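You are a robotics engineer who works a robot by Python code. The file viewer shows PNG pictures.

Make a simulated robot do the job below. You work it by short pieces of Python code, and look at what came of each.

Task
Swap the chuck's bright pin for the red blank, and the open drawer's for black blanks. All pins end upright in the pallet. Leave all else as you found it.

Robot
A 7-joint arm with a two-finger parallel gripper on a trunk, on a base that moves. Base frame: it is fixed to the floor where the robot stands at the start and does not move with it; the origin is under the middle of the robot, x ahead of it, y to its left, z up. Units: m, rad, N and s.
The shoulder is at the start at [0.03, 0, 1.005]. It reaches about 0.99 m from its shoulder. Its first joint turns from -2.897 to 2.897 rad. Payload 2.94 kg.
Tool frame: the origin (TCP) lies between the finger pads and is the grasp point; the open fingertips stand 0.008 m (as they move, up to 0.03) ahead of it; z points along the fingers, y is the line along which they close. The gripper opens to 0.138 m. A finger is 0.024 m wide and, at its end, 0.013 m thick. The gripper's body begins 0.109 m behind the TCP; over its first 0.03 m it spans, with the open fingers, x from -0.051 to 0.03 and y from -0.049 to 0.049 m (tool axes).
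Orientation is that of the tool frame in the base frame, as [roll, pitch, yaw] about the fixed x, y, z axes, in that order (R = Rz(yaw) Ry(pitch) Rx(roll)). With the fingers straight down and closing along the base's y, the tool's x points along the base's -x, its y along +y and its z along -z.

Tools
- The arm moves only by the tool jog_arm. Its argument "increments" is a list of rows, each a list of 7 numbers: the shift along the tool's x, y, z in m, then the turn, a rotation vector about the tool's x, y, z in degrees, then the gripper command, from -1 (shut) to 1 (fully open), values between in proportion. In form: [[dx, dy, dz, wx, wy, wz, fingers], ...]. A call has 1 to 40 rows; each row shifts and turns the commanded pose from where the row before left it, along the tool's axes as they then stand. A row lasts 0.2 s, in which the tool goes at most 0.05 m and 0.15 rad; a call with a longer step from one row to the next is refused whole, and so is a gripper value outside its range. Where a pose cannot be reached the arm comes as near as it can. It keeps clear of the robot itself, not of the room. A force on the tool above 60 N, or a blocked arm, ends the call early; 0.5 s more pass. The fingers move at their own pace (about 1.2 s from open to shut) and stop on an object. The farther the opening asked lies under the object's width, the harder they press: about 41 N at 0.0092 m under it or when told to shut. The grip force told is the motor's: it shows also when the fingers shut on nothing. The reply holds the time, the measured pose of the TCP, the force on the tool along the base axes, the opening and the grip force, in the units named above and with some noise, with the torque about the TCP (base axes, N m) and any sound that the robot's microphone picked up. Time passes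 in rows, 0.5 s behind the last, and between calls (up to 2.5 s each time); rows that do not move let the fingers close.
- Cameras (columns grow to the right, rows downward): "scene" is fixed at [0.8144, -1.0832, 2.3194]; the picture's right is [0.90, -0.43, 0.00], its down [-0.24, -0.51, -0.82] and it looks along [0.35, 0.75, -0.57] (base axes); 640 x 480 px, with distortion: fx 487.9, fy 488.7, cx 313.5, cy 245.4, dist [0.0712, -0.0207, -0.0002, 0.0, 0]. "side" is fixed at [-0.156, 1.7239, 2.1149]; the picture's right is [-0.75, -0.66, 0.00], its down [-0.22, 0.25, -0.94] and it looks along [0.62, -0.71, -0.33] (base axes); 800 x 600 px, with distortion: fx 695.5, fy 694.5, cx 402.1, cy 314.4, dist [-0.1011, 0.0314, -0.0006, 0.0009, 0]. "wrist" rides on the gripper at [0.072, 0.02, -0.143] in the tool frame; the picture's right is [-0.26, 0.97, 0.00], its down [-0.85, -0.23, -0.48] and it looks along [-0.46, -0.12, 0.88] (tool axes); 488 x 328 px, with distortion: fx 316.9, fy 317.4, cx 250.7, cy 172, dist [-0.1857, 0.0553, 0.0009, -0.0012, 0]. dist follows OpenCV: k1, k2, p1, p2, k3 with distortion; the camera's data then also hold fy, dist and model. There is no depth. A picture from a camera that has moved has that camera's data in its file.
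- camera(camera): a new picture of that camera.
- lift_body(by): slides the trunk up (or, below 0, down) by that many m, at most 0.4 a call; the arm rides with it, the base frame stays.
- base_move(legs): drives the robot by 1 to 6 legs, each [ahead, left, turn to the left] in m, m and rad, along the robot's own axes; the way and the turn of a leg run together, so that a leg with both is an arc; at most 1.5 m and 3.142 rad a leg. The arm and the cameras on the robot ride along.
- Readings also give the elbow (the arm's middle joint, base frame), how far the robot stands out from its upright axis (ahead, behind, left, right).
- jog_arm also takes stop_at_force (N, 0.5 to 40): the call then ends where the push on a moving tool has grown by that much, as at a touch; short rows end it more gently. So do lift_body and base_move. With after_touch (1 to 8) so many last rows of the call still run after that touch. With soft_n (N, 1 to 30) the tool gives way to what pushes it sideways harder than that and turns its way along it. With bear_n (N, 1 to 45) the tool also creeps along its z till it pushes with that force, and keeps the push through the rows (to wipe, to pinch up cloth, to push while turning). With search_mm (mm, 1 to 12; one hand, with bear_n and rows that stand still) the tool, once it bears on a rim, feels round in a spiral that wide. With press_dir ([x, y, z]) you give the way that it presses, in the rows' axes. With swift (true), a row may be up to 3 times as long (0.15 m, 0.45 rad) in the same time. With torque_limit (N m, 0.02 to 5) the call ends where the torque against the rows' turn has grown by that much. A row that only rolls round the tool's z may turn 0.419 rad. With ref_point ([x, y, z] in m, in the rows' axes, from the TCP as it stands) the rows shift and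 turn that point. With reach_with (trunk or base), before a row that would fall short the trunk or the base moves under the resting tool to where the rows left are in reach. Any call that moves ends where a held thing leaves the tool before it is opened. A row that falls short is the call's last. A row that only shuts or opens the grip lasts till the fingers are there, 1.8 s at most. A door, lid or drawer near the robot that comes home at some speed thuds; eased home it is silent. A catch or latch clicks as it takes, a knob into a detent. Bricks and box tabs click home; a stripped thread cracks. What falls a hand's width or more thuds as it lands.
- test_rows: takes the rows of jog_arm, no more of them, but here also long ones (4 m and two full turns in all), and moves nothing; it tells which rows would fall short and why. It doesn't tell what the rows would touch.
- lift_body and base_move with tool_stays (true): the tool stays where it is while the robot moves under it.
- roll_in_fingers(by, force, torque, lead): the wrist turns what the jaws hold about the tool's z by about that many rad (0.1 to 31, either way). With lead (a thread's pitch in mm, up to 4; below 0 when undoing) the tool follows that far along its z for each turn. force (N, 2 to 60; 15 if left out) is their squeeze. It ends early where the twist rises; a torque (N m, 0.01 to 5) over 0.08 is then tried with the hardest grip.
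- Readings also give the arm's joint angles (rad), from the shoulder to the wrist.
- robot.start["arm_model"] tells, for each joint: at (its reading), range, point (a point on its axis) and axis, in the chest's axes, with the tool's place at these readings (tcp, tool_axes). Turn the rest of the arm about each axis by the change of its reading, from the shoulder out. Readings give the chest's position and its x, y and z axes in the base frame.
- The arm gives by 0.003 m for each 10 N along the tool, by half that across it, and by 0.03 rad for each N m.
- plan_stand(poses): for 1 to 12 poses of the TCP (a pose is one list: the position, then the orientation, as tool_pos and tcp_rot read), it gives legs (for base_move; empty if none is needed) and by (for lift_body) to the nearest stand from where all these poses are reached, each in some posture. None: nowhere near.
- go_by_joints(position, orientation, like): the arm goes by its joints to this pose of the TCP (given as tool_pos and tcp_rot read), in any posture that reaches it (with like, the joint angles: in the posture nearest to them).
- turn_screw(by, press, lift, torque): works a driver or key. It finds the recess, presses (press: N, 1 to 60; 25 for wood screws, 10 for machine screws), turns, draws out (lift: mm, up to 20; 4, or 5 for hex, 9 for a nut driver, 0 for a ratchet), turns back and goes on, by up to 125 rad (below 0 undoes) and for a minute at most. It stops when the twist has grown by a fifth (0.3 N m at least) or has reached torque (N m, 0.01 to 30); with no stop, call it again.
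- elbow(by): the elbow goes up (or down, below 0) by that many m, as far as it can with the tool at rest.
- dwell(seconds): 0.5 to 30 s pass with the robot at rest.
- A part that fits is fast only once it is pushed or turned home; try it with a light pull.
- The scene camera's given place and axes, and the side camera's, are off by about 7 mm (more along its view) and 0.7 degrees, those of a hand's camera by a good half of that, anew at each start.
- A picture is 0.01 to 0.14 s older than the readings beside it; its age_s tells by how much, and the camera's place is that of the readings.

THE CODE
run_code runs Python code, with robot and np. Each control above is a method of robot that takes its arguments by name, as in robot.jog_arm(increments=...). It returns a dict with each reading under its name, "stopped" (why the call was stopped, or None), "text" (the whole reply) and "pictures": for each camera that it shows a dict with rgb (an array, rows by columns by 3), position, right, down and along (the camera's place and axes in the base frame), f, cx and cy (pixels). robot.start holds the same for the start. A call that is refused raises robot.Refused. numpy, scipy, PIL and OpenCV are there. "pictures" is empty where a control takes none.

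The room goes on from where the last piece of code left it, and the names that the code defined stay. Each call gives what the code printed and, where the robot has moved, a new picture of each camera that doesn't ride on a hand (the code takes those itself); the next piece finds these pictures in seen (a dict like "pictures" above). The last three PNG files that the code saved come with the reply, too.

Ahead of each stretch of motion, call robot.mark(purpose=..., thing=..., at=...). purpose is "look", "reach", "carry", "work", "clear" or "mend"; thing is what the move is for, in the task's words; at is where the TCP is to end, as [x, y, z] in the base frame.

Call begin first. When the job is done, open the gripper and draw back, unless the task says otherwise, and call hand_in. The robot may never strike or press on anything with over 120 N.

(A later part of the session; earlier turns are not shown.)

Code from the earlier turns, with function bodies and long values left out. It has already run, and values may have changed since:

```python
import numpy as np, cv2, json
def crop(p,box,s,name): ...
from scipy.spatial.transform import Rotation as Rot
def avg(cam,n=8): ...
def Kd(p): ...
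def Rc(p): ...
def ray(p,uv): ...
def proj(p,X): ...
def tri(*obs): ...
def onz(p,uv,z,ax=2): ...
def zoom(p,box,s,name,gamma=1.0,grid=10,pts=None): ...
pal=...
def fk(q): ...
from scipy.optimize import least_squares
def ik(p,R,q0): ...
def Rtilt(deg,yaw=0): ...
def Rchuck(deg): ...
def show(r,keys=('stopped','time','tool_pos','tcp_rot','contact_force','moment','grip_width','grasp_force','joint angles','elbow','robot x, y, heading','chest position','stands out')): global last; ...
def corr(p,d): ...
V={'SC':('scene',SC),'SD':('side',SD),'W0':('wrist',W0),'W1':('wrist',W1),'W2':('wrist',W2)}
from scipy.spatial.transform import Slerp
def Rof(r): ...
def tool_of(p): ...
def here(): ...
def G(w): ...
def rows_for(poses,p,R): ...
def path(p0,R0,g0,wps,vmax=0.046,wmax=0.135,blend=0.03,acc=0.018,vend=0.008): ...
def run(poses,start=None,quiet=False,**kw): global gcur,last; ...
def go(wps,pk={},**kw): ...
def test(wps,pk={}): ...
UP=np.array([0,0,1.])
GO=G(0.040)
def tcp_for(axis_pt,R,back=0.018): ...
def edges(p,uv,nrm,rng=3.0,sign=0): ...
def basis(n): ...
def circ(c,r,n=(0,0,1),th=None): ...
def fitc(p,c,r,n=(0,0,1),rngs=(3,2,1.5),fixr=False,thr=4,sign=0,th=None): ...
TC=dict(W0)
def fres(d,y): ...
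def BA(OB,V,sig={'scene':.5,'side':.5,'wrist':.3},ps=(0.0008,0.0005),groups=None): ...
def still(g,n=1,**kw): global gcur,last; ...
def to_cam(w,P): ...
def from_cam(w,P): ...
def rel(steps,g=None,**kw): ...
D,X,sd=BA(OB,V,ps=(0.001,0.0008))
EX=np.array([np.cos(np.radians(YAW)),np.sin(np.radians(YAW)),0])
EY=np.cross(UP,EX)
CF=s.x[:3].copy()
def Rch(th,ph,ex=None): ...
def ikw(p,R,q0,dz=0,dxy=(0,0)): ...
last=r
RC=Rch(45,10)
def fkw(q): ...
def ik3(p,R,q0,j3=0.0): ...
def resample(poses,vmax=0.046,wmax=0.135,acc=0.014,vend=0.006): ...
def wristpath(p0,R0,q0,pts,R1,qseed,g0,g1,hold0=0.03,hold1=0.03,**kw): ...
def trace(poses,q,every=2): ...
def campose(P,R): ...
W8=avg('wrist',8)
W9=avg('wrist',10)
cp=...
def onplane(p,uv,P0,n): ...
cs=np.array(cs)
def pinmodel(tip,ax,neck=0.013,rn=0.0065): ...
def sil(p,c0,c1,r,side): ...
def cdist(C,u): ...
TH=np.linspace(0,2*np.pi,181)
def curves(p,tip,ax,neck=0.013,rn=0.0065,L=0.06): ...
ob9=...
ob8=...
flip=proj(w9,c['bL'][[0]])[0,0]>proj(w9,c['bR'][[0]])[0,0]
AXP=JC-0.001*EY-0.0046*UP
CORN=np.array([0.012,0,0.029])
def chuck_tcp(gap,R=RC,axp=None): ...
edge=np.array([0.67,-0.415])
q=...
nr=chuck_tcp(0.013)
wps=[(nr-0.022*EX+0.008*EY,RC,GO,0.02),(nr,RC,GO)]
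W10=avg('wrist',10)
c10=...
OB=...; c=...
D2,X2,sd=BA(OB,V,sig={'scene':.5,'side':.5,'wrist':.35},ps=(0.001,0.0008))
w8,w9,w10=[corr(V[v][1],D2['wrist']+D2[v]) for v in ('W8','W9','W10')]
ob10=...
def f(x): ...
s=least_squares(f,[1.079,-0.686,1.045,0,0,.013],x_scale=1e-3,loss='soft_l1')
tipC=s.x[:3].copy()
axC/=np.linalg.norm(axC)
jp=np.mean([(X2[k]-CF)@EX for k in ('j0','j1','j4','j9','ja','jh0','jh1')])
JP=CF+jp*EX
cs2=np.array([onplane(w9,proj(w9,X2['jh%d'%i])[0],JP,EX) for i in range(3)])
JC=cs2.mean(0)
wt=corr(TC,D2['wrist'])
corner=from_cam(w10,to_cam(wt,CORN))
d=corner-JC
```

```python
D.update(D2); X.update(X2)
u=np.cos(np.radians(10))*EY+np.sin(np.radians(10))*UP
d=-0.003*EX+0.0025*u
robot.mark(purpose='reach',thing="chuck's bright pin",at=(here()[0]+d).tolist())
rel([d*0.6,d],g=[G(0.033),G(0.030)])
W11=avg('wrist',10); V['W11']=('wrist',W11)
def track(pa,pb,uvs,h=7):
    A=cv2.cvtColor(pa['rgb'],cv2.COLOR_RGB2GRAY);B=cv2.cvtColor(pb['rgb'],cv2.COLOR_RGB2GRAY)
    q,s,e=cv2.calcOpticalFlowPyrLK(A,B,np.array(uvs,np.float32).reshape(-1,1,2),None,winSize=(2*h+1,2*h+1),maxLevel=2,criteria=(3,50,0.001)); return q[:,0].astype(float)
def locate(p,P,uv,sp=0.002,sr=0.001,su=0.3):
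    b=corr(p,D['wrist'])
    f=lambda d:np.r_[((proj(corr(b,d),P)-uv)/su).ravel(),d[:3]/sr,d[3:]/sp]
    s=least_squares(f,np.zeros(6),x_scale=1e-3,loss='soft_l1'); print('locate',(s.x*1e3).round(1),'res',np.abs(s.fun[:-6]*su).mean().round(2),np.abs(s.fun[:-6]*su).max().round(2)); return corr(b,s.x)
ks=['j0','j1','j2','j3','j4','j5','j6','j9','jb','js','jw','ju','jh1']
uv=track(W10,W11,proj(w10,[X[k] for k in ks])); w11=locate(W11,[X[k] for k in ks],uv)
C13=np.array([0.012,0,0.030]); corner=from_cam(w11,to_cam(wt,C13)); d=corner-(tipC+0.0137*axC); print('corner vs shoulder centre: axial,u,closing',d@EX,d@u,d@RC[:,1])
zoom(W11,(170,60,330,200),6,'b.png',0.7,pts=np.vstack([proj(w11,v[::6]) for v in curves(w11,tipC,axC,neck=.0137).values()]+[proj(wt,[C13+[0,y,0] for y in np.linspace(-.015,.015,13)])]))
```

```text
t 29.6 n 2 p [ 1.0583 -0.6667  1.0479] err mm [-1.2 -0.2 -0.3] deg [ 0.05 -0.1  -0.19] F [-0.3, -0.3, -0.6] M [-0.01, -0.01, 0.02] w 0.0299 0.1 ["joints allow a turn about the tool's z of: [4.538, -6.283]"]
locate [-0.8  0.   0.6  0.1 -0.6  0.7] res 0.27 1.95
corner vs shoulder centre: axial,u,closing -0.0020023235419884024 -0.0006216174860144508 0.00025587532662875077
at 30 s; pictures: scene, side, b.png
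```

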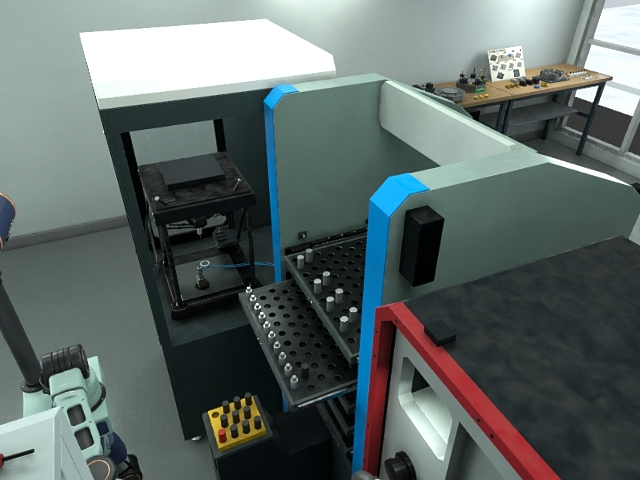

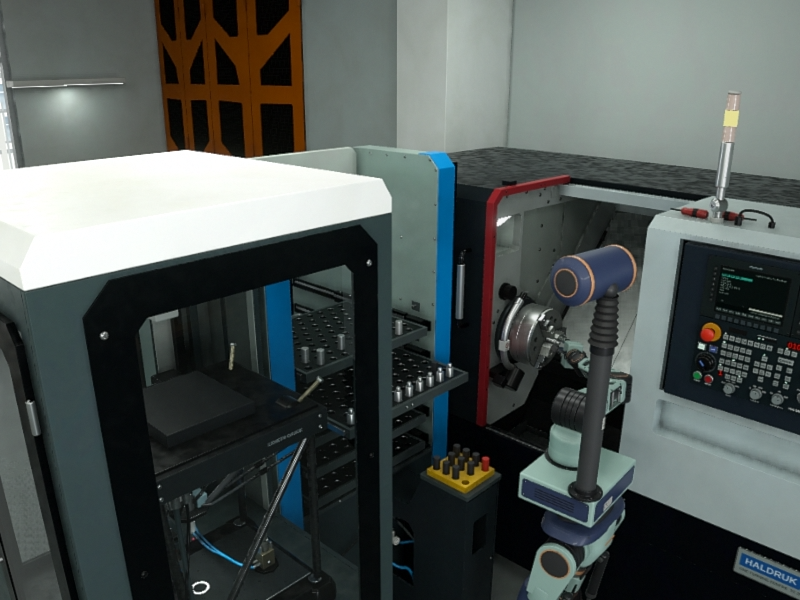

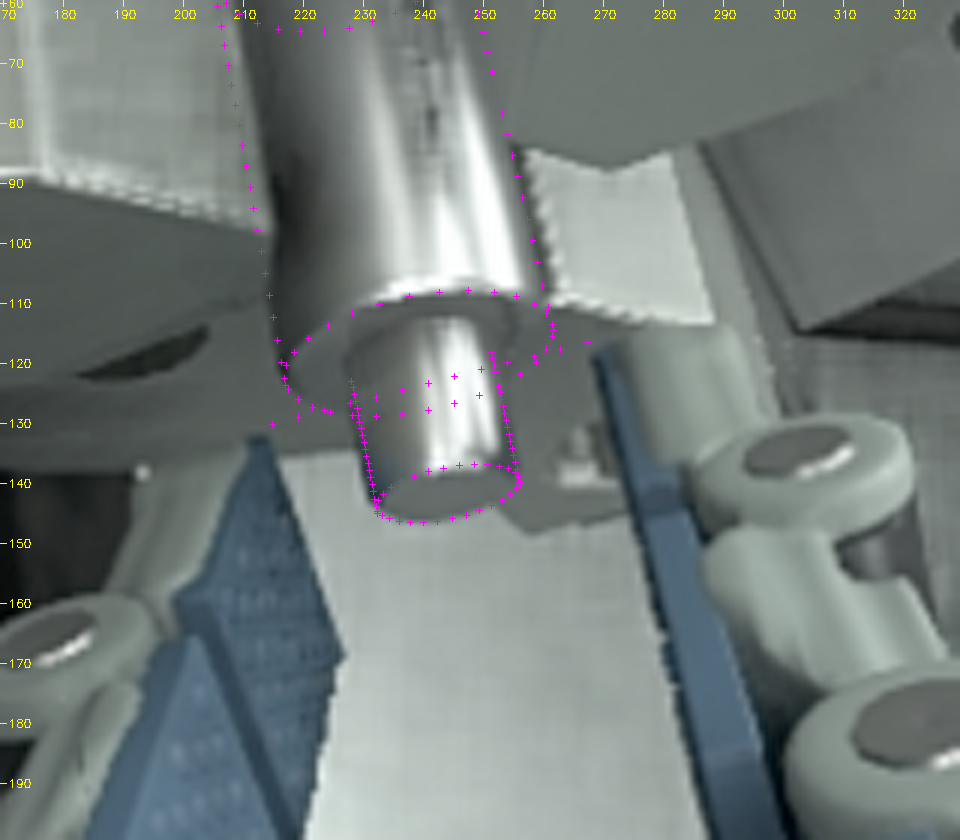

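```python
robot.mark(purpose='reach',thing="chuck's bright pin",at=here()[0].tolist())
still(-1.0)
W12=avg('wrist',10); V['W12']=('wrist',W12)
uv=track(W10,W12,proj(w10,[X[k] for k in ks])); w12=locate(W12,[X[k] for k in ks],uv)
zoom(W12,(170,20,330,200),6,'b.png',0.7,pts=np.vstack([proj(w12,v[::6]) for v in curves(w12,tipC,axC,neck=.0137).values()]))
```

```text
t 30.4 p [ 1.0586 -0.6667  1.0476] [1.0585, -0.6673, 1.0478] F [0.7, -0.3, 0.3] M [0.0, 0.02, 0.04] w 0.0141 40.5 None []
locate [-0.8 -0.1  0.6  0.1 -0.7  0.7] res 0.17 0.86
at 30 s; pictures: scene, side, b.png
```

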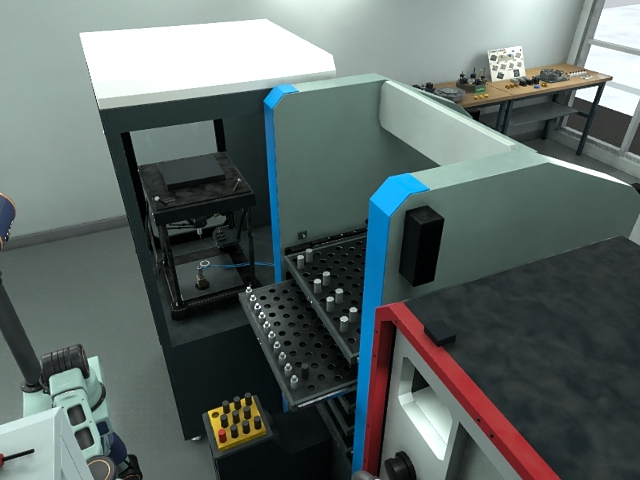

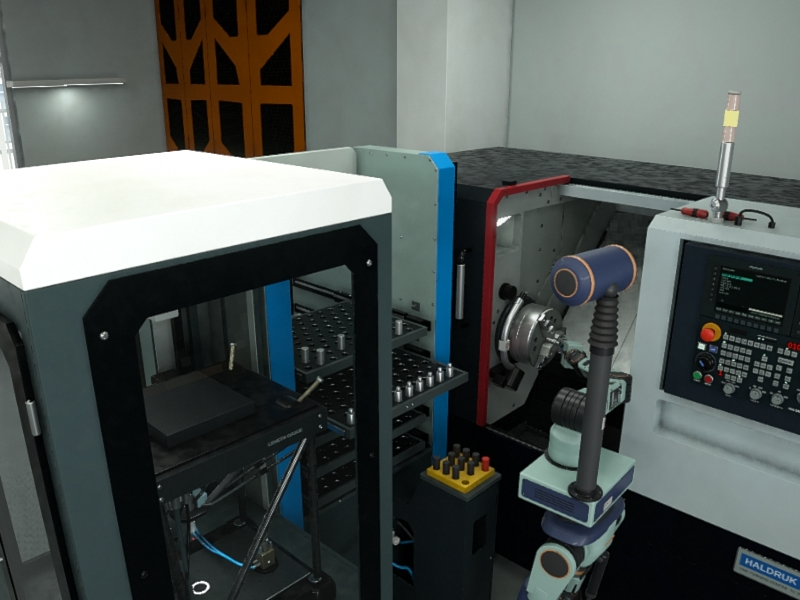

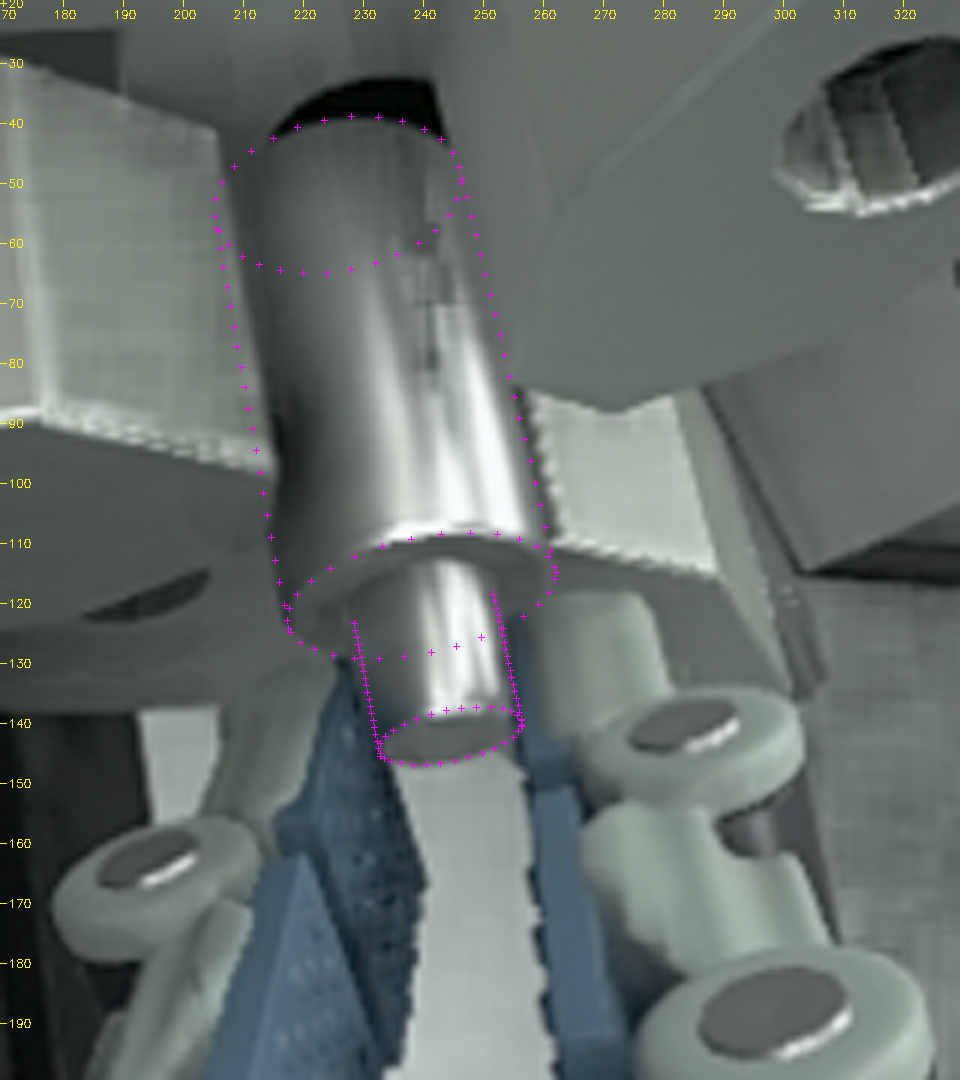

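```python
pG,RG_=here()
lift=0.002*EY+0.0032*UP
robot.mark(purpose='carry',thing="chuck's bright pin",at=(pG+lift-0.05*EX).tolist())
rel([lift*0.5-0.002*EX,lift-0.006*EX]+[lift-a*EX for a in (0.011,0.016,0.021,0.026,0.031,0.036,0.041,0.046,0.05)],stop_at_force=8)
print(last['joint angles'],last['elbow'])
W13=avg('wrist',10); V['W13']=('wrist',W13)
tip_cam=to_cam(w12,tipC); ax_cam=Rc(w12)@axC
w=corr(W13,D['wrist'])
zoom(W13,(0,0,488,328),3,'a.png',0.8,grid=20)
zoom(W13,(170,20,330,200),6,'b.png',0.7,pts=np.vstack([proj(w,v[::6]) for v in curves(w,from_cam(w,tip_cam),ax_cam@Rc(w),neck=.0137).values()]))
```

```text
t 33.0 n 11 p [ 1.0077 -0.6627  1.0505] err mm [-1.   0.2 -0.4] deg [0.   0.22 0.09] F [-1.5, 0.2, -1.0] M [0.0, 0.09, -0.02] w 0.0141 40.3 ["joints allow a turn about the tool's z of: [4.363, -6.283]"]
[1.733, 1.726, 1.405, 1.035, -0.63, -0.175, 0.728] [0.5777, -0.2296, 1.1646]
at 33 s; pictures: scene, side, a.png, b.png
```

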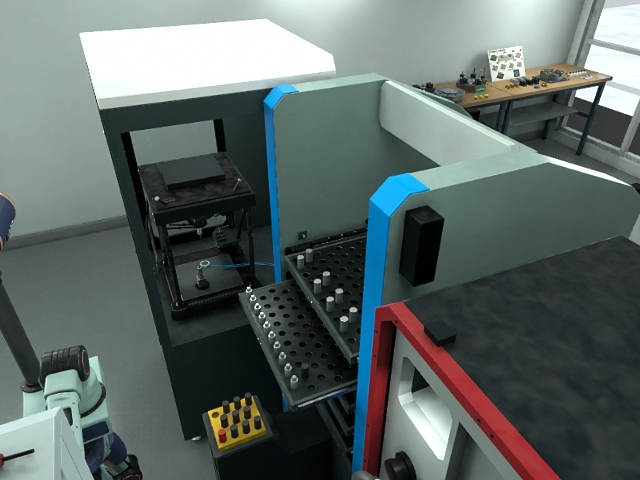

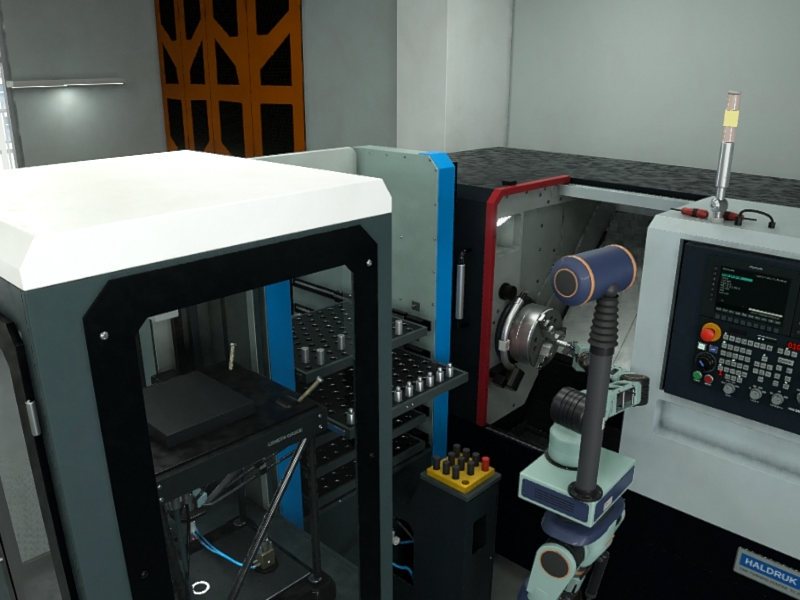

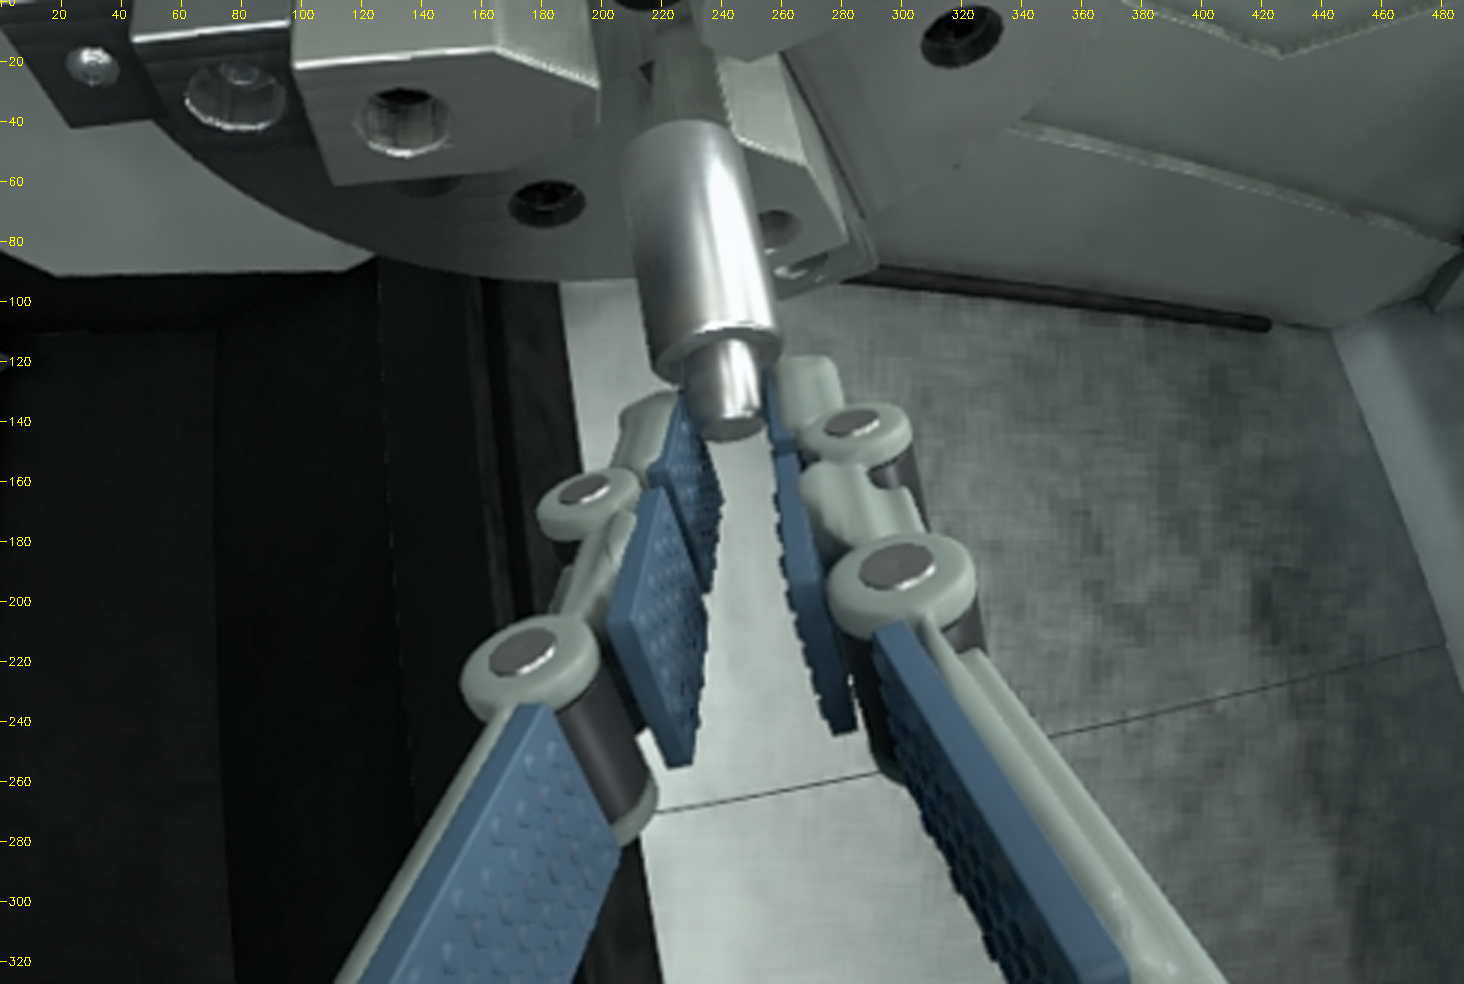

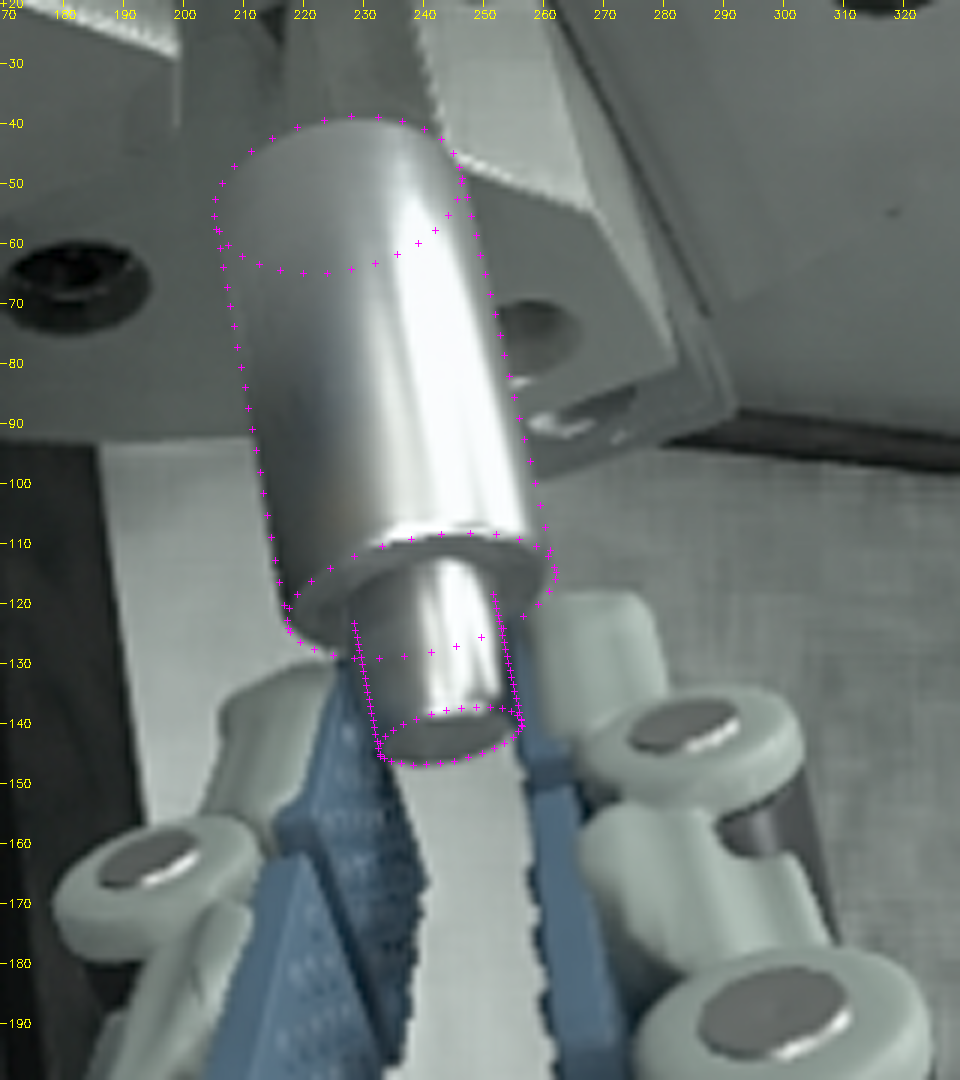

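```python
OB=[o for o in OB if o[0] not in('W13',) and o[1] not in ('jh0',)]
c13=dict(j0=(97,21.5),j1=(164.5,15.5),j4=(110.5,61.5),j5=(43.5,12),j6=(96,6.5),jb=(30.7,21.7),ja=(199,29),ju=(250,19.5))
OB+=[('W13',k,v) for k,v in c13.items()]
OB+=[('W13','jv',(268.3,55)),('W9','jv',(280,91.5)),('W13','jx',(282.5,80.5)),('W9','jx',(290.7,109)),('W13','jy',(243,45.3)),('W9','jy',(259,87)),('W10','jy',(261.7,112.5))]
OB+=[('W13','jz',(181.8,67.3)),('W9','jz',(203.5,97.3)),('W13','jq',(320,11.7)),('W9','jq',(324.2,50.6)),('W10','jq',(346,61.7))]
D2,X2,sd=BA(OB,V,sig={'scene':.5,'side':.5,'wrist':.4},ps=(0.001,0.0007)); print(D2['wrist'],[D2[v] for v in ('W8','W9','W10','W13')])
for k in X2:
    if k[0]=='j' or k in('C0','P0','H2_1'): print(k,X2[k],round((X2[k]-CF)@EX*1e3,1))
D.update(D2); X.update(X2)
w8,w9,w10,w13=[corr(V[v][1],D['wrist']+D[v]) for v in ('W8','W9','W10','W13')]; wt=corr(TC,D['wrist'])
jp=np.mean([(X[k]-CF)@EX for k in ('j0','j1','j4','j9','ja','jh1','jv','jy')]); JP=CF+jp*EX
cs2=np.array([onplane(w9,uv,JP,EX) for uv in [(172.1,86.3),(297.9,33.9),(268.6,109.2)]]); JC=cs2.mean(0); print('JC',JC,np.linalg.norm(cs2-JC,axis=1))
uv=track(W10,W12,proj(w10,[X[k] for k in ks])); w12=locate(W12,[X[k] for k in ks],uv)
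# silhouette fit of the held pin, in the tool frame
def silfit(p,tip,ax,kinds,neck=.0137,rn=.007,L=.06,rng=1.5,thr=6):
    out=[]
    c=curves(p,tip,ax,neck,rn,L)
    for k,sel in kinds.items():
        C=proj(p,c[k]); tg=np.gradient(C,axis=0); tg/=np.linalg.norm(tg,axis=1)[:,None]; nr=np.c_[tg[:,1],-tg[:,0]]
        m=np.where(sel(C))[0][::4]; e,s=edges(p,C[m],nr[m],rng); out+=[(k,a) for a,b in zip(e,s) if b>thr]
    return out
pt=dict(wt); pt['rgb']=W13['rgb']
tip_t=from_cam(wt,tip_cam); ax_t=ax_cam@Rc(wt); print(tip_t,ax_t,'EX in tool',(Rc(w12)@EX)@Rc(wt))
kinds=dict(bL=lambda C:(C[:,1]>55)&(C[:,1]<115),bR=lambda C:(C[:,1]>55)&(C[:,1]<118),rear=lambda C:C[:,1]<46,sh=lambda C:(C[:,1]<111)|((C[:,0]<223)&(C[:,1]>122)),tip=lambda C:C[:,1]>143.5)
eo=silfit(pt,tip_t,ax_t,kinds)
def pinfit(p,eo,tip0,ax0,sa=0.02,L0=.06,sL=.0005,rn=.007):
    a,b,_=basis(ax0)
    def f(x):
        ax=ax0+x[3]*a+x[4]*b; ax=ax/np.linalg.norm(ax); c={k:proj(p,v) for k,v in curves(p,x[:3],ax,x[5],rn,x[6]).items()}
        return np.r_[[cdist(c[k],u)/.4 for k,u in eo],x[3]/sa,x[4]/sa,(x[5]-.014)/.0005,(x[6]-L0)/sL]
    s=least_squares(f,np.r_[tip0,0,0,.014,L0],x_scale=1e-3,loss='soft_l1'); ax=ax0+s.x[3]*a+s.x[4]*b
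    print('pinfit',s.x,'res',np.abs(s.fun[:-4]).mean()*.4); return s.x[:3],ax/np.linalg.norm(ax),s.x[6]
ex_t=(Rc(w12)@EX)@Rc(wt)
for sa in (0.02,0.002):
    t_,a_,L_=pinfit(pt,eo,tip_t,ex_t,sa); tw=from_cam(w12,to_cam(wt,t_)); d=tw-JC; print(t_,a_,'bottom',t_+L_*a_,'in chuck',d@EX,d@EY,d[2])
zoom(W13,(190,25,285,160),8,'b.png',0.7,pts=[u for k,u in eo])
```

```text
rms 0.6859142557624653 max 3.262359390147708 finger [0.0118 0.0074 0.0281 0.0331 0.0009]
[-0.0034 -0.0007  0.0002  0.0016  0.0004  0.0093] [array([ 0.0004,  0.0003, -0.0002, -0.0004,  0.0008, -0.    ]), array([-0.0008, -0.0002,  0.0013, -0.0002, -0.0008, -0.0017]), array([ 0.0006,  0.0005, -0.0007, -0.0004,  0.0005,  0.0003]), array([-0.0001, -0.0003, -0.0003,  0.0005, -0.0006,  0.0011])]
C0 [0.9762 0.09   0.8517] -201.3
H2_1 [ 1.2558 -0.0873  1.058 ] 84.3
P0 [ 1.208  -0.1126  1.1058] 37.5
j0 [ 1.0997 -0.6252  0.9975] -52.9
j1 [ 1.0994 -0.6434  1.0289] -52.5
j2 [ 1.1355 -0.6432  1.0297] -16.5
j3 [ 1.1358 -0.6242  0.9987] -16.9
j4 [ 1.0978 -0.6538  0.9806] -53.8
j5 [ 1.1112 -0.6107  0.9714] -41.9
j6 [ 1.1108 -0.6248  0.9967] -41.8
j7 [ 1.122  -0.5948  0.9498] -31.7
j9 [ 1.0983 -0.6537  1.122 ] -53.2
ja [ 1.0989 -0.6634  1.0398] -52.3
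jb [ 1.1223 -0.6173  0.9501] -30.5
jh1 [ 1.0994 -0.6491  1.0984] -52.3
jh2 [ 1.0975 -0.7343  1.0501] -51.3
jq [ 1.1358 -0.7354  1.1137] -12.9
jr [ 1.095  -0.7464  1.0346] -53.4
js [ 1.1435 -0.6536  1.0362] -8.1
ju [ 1.0972 -0.6712  1.0684] -53.8
jv [ 1.1007 -0.7165  1.0671] -48.7
jw [ 1.3202 -1.0173  1.3368] 181.2
jx [ 1.102  -0.7594  1.0667] -45.9
jy [ 1.0979 -0.6923  1.0558] -52.3
jz [ 1.1325 -0.7313  0.9904] -16.4
JC [ 1.0985 -0.6775  1.0507] [0.0547 0.055  0.0553]
locate [-0.7 -0.   0.7 -0.  -0.3 -0. ] res 0.17 0.87
[ 0.0035 -0.      0.0217] [ 0.7372 -0.0025  0.6756] EX in tool [ 0.7075 -0.0013  0.7068]
pinfit [ 0.0036 -0.0004  0.0221 -0.0491 -0.008   0.0136  0.0592] res 0.35344708892617005
[ 0.0036 -0.0004  0.0221] [0.7412 0.0066 0.6712] bottom [ 0.0475 -0.      0.0619] in chuck -0.02169425488531064 -0.0033853601434949737 -0.005525428381048414
pinfit [ 0.0046 -0.0001  0.0204 -0.0007  0.0002  0.0128  0.0598] res 0.37916317044554715
[ 0.0046 -0.0001  0.0204] [ 0.708  -0.0016  0.7062] bottom [ 0.047  -0.0002  0.0627] in chuck -0.02218343988527457 -0.001521902547776388 -0.004847476272552997
at 33 s; pictures: b.png
```

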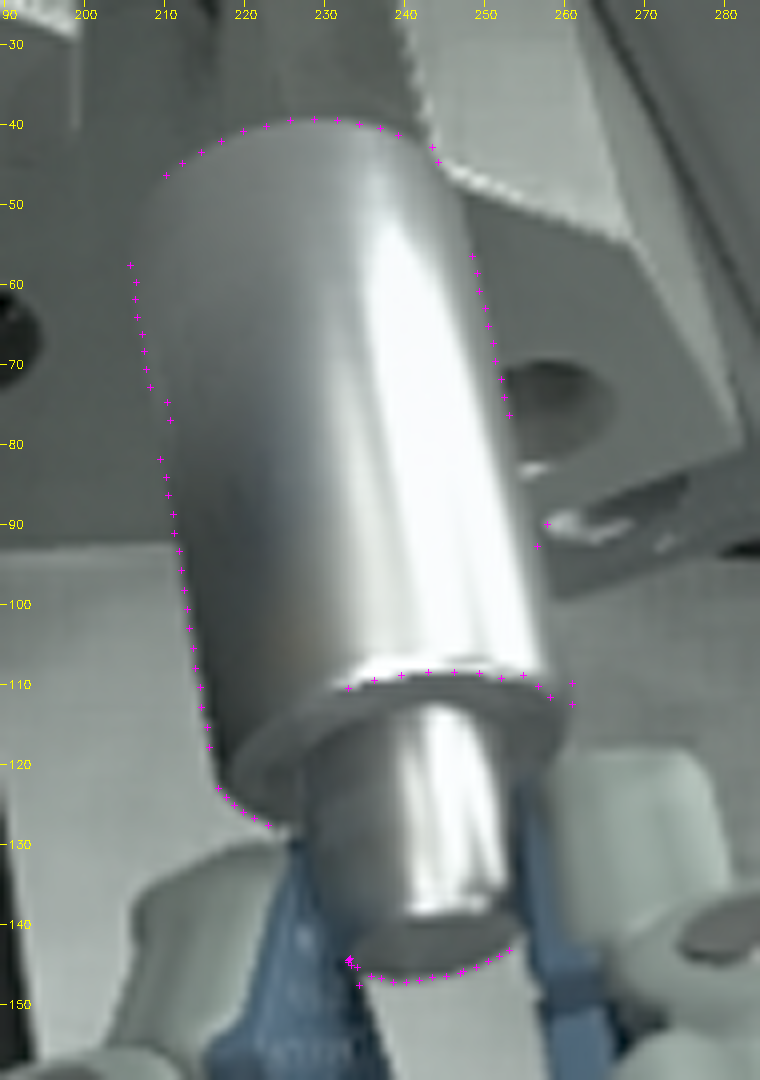

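```python
botT=np.array([0.047,0,0.0625]); ZPAL=0.8082
R40=Rtilt(45,40)
HC0=np.r_[X['C0'][:2],ZPAL]
hv=HC0+0.016*UP-R40@botT; print(hv)
p1,R1=here(); q1=np.array(last['joint angles']); sl=Slerp([0,1],Rot.from_matrix([R1,R40])); Rs=lambda t:sl(t).as_matrix()
wps=[(p1-0.008*EX+0.07*EY,R1,-1,0.04),(np.array([1.0,-0.36,1.04]),Rs(0.3),-1,0.1),(np.array([0.985,-0.06,0.99]),Rs(0.9),-1,0.08),(hv+0.06*UP,R40,-1,0.025),(hv,R40,-1)]
ps=path(p1,R1,-1,wps,acc=0.011,vend=0.005); trace(ps,q1)
print([round((P+R@botT)[2],3) for P,R,g in ps])
print(len(ps),robot.test_rows(increments=rows_for(ps,p1,R1))['text'])
```

```text
[0.9678 0.083  0.9016]
[ 1.007 -0.652  1.05 ] z [ 0.68 -0.72 -0.12] [ 1.76  1.7   1.35  1.11 -0.58 -0.23  0.72] 0.0 elb [ 0.56 -0.23  1.17] wr [ 0.82 -0.46  1.08] cam [ 0.96 -0.5   1.1 ]
[ 1.003 -0.599  1.05 ] z [ 0.68 -0.72 -0.12] [ 1.85  1.62  1.25  1.39 -0.45 -0.41  0.67] 0.0 elb [ 0.53 -0.23  1.19] wr [ 0.82 -0.4   1.08] cam [ 0.96 -0.45  1.1 ]
[ 1.002 -0.522  1.047] z [ 0.79 -0.61 -0.06] [ 1.99  1.69  1.27  1.61 -0.74 -0.4   0.62] 0.0 elb [ 0.48 -0.22  1.17] wr [ 0.79 -0.35  1.06] cam [ 0.93 -0.38  1.07]
[ 1.001 -0.445  1.044] z [ 0.88 -0.47 -0.02] [ 2.12  1.78  1.28  1.76 -1.07 -0.3   0.6 ] 0.0 elb [ 0.44 -0.19  1.14] wr [ 0.76 -0.32  1.05] cam [ 0.91 -0.31  1.05]
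[ 1.    -0.374  1.039] z [ 0.95 -0.3  -0.01] [ 2.18  1.75  1.22  1.87 -1.57 -0.27  0.88] 0.0 elb [ 0.42 -0.18  1.15] wr [ 0.74 -0.29  1.04] cam [ 0.89 -0.26  1.03]
[ 0.998 -0.316  1.033] z [ 0.99 -0.13 -0.04] [ 2.14  1.57  1.07  1.92 -1.85 -0.43  1.04] 0.0 elb [ 0.43 -0.2   1.21] wr [ 0.73 -0.28  1.04] cam [ 0.86 -0.23  1.01]
[ 0.995 -0.266  1.024] z [ 0.99  0.04 -0.11] [ 2.09  1.44  0.98  1.95 -2.04 -0.52  1.08] 0.0 elb [ 0.44 -0.2   1.25] wr [ 0.73 -0.28  1.05] cam [ 0.85 -0.21  1.  ]
[ 0.993 -0.216  1.016] z [ 0.96  0.19 -0.19] [ 2.03  1.33  0.93  1.99 -2.18 -0.56  1.06] 0.0 elb [ 0.47 -0.21  1.29] wr [ 0.73 -0.27  1.07] cam [ 0.84 -0.19  1.  ]
[ 0.99  -0.167  1.008] z [ 0.9   0.32 -0.31] [ 1.97  1.22  0.9   2.04 -2.3  -0.55  1.01] 0.0 elb [ 0.49 -0.21  1.33] wr [ 0.75 -0.26  1.09] cam [ 0.83 -0.17  1.  ]
[ 0.988 -0.117  1.   ] z [ 0.8   0.41 -0.43] [ 1.89  1.11  0.89  2.11 -2.39 -0.5   0.97] 0.0 elb [ 0.52 -0.2   1.36] wr [ 0.77 -0.23  1.12] cam [ 0.83 -0.15  1.  ]
[ 0.984 -0.062  0.99 ] z [ 0.69  0.46 -0.56] [ 1.78  1.    0.89  2.21 -2.46 -0.41  0.94] 0.0 elb [ 0.56 -0.19  1.4 ] wr [ 0.8  -0.18  1.14] cam [ 0.84 -0.12  1.01]
[0.976 0.015 0.975] z [ 0.6   0.46 -0.65] [ 1.72  0.98  0.96  2.38 -2.47 -0.18  0.89] 0.0 elb [ 0.58 -0.19  1.41] wr [ 0.81 -0.11  1.15] cam [ 0.84 -0.06  1.01]
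[0.968 0.082 0.948] z [ 0.54  0.45 -0.71] [ 1.61  1.08  1.    2.49 -2.5   0.09  0.87] 0.0 elb [ 0.61 -0.2   1.38] wr [ 0.82 -0.04  1.14] cam [ 0.84 -0.    1.  ]
[0.968 0.083 0.907] z [ 0.54  0.45 -0.71] [ 1.59  1.23  0.93  2.44 -2.58  0.17  0.82] 0.0 elb [ 0.62 -0.22  1.32] wr [ 0.82 -0.04  1.1 ] cam [0.84 0.   0.96]
[0.968 0.083 0.902] z [ 0.54  0.45 -0.71] [ 1.59  1.25  0.92  2.44 -2.59  0.17  0.82] 0.0 elb [ 0.62 -0.22  1.32] wr [ 0.82 -0.04  1.09] cam [0.84 0.   0.95]
[np.float64(1.048), np.float64(1.048), np.float64(1.048), np.float64(1.046), np.float64(1.042), np.float64(1.037), np.float64(1.032), np.float64(1.026), np.float64(1.019), np.float64(1.011), np.float64(1.003), np.float64(0.994), np.float64(0.984), np.float64(0.975), np.float64(0.966), np.float64(0.957), np.float64(0.948), np.float64(0.94), np.float64(0.932), np.float64(0.924), np.float64(0.916), np.float64(0.908), np.float64(0.899), np.float64(0.889), np.float64(0.87), np.float64(0.845), np.float64(0.829), np.float64(0.824)]
28 every row is in reach
at 33 s; pictures: scene, side
```

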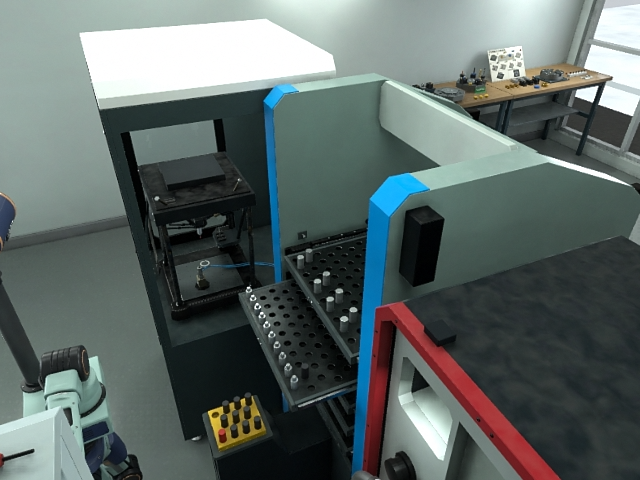

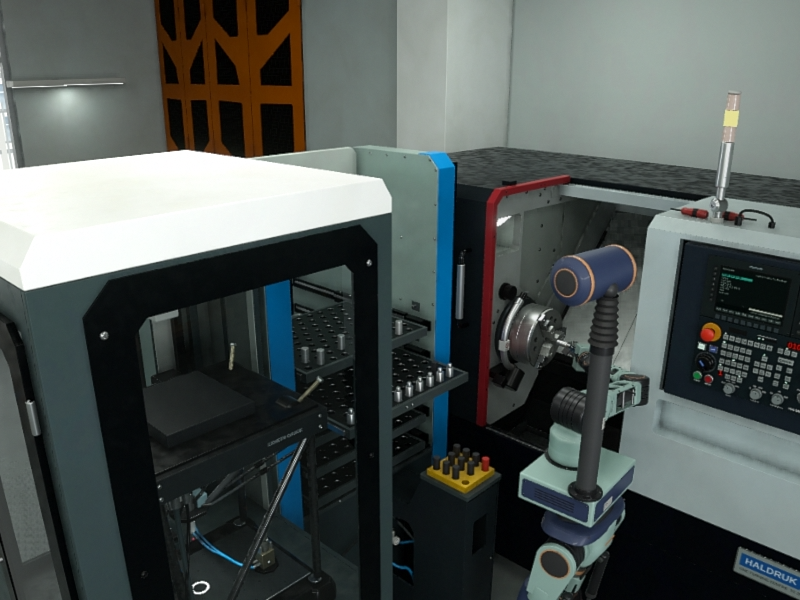

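```python
def simpath(poses,q):
    out=[]
    for P,R,g in poses:
        q,e=ikw(P,R,q); pts=fkw(q)[2]; a,b=pts[3][:2],pts[5][:2]; t=np.clip((edge-a)@(b-a)/((b-a)@(b-a)),0,1)
        out.append((q,e,np.linalg.norm(a+t*(b-a)-edge),pts[3]))
    print('n',len(poses),'end q',out[-1][0],'max err',max(o[1] for o in out),'min edge',round(min(o[2] for o in out),3),'min elbow x',round(min(o[3][0] for o in out),2),'max j4',max(o[0][3] for o in out),'max step',np.abs(np.diff([o[0] for o in out],axis=0)).max().round(2))
cands={}
for nm,(tl,yw) in dict(a=(50,-45),b=(35,-45),c=(45,-25),d=(30,-25)).items():
    Rm=Rtilt(tl,yw); s1=Slerp([0,1],Rot.from_matrix([R1,Rm])); s2=Slerp([0,1],Rot.from_matrix([Rm,R40]))
    wps=[(p1-0.006*EX+0.05*EY,s1(0.05).as_matrix(),-1,0.03),(np.array([1.03,-0.36,1.05]),Rm,-1,0.1),(np.array([0.99,-0.04,0.99]),s2(0.88).as_matrix(),-1,0.08),(hv+0.06*UP,R40,-1,0.025),(hv,R40,-1)]
    cands[nm]=path(p1,R1,-1,wps,acc=0.011,vend=0.005); print(nm,end=' '); simpath(cands[nm],q1)
```

```text
a n 32 end q [ 1.74  1.47  1.06  2.44 -2.02  0.39  0.14] max err 0.0 min edge 0.068 min elbow x 0.52 max j4 2.48 max step 0.47
b n 32 end q [ 1.73  1.46  1.05  2.44 -2.03  0.37  0.16] max err 0.0 min edge 0.068 min elbow x 0.53 max j4 2.49 max step 0.48
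c n 31 end q [ 1.75  1.48  1.06  2.44 -2.02  0.4   0.13] max err 0.0 min edge 0.069 min elbow x 0.5 max j4 2.48 max step 0.39
d n 32 end q [ 1.76  1.51  1.07  2.44 -2.    0.42  0.1 ] max err 0.0 min edge 0.065 min elbow x 0.51 max j4 2.48 max step 0.32
at 33 s; pictures: none, as the robot has not moved
```

```python
ps=cands['c']; PATH_OUT=[(p1,R1,-1)]+ps
print([tuple((P+R@botT).round(3)) for P,R,g in ps[-9:]])
t=robot.test_rows(increments=rows_for(ps,p1,R1))['text']; print(t); assert 'every row' in t
robot.mark(purpose='carry',thing="chuck's bright pin",at=(hv-0.032*UP).tolist())
run(ps,start=(p1,R1))
W14=avg('wrist',10); V['W14']=('wrist',W14); w=corr(W14,D['wrist'])
zoom(W14,(0,0,488,328),3,'a.png',0.8,grid=20,pts=proj(w,np.vstack([circ(X[k],.0122) for k in pal if k!='C0']+[circ(HC0,.013)])[::3]))
zoom(W14,(170,0,330,170),6,'b.png',0.7,pts=np.vstack([proj(wt,v[::6]) for v in curves(wt,t_,a_,neck=.0128,rn=.007).values()]))
```

```text
[(np.float64(1.009), np.float64(-0.105), np.float64(0.926)), (np.float64(1.003), np.float64(-0.062), np.float64(0.917)), (np.float64(0.996), np.float64(-0.019), np.float64(0.909)), (np.float64(0.988), np.float64(0.024), np.float64(0.899)), (np.float64(0.98), np.float64(0.067), np.float64(0.889)), (np.float64(0.976), np.float64(0.089), np.float64(0.87)), (np.float64(0.976), np.float64(0.09), np.float64(0.845)), (np.float64(0.976), np.float64(0.09), np.float64(0.829)), (np.float64(0.976), np.float64(0.09), np.float64(0.824))]
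every row is in reach
t 39.8 n 31 p [0.9703 0.0809 0.9013] err mm [ 2.5 -2.  -0.3] deg [-0.09 -0.4   0.02] F [-0.4, 0.0, -1.7] M [-0.01, 0.02, 0.03] w 0.0138 40.7 ["joints allow a turn about the tool's z of: [6.283, -2.967]"]
   q [1.232, 0.962, 0.569, 2.431, -1.096, -0.374, -0.499] elbow [0.7197, -0.1607, 1.4107] chest [0.564, 0.1239, 1.2257]
at 40 s; pictures: scene, side, a.png, b.png
```

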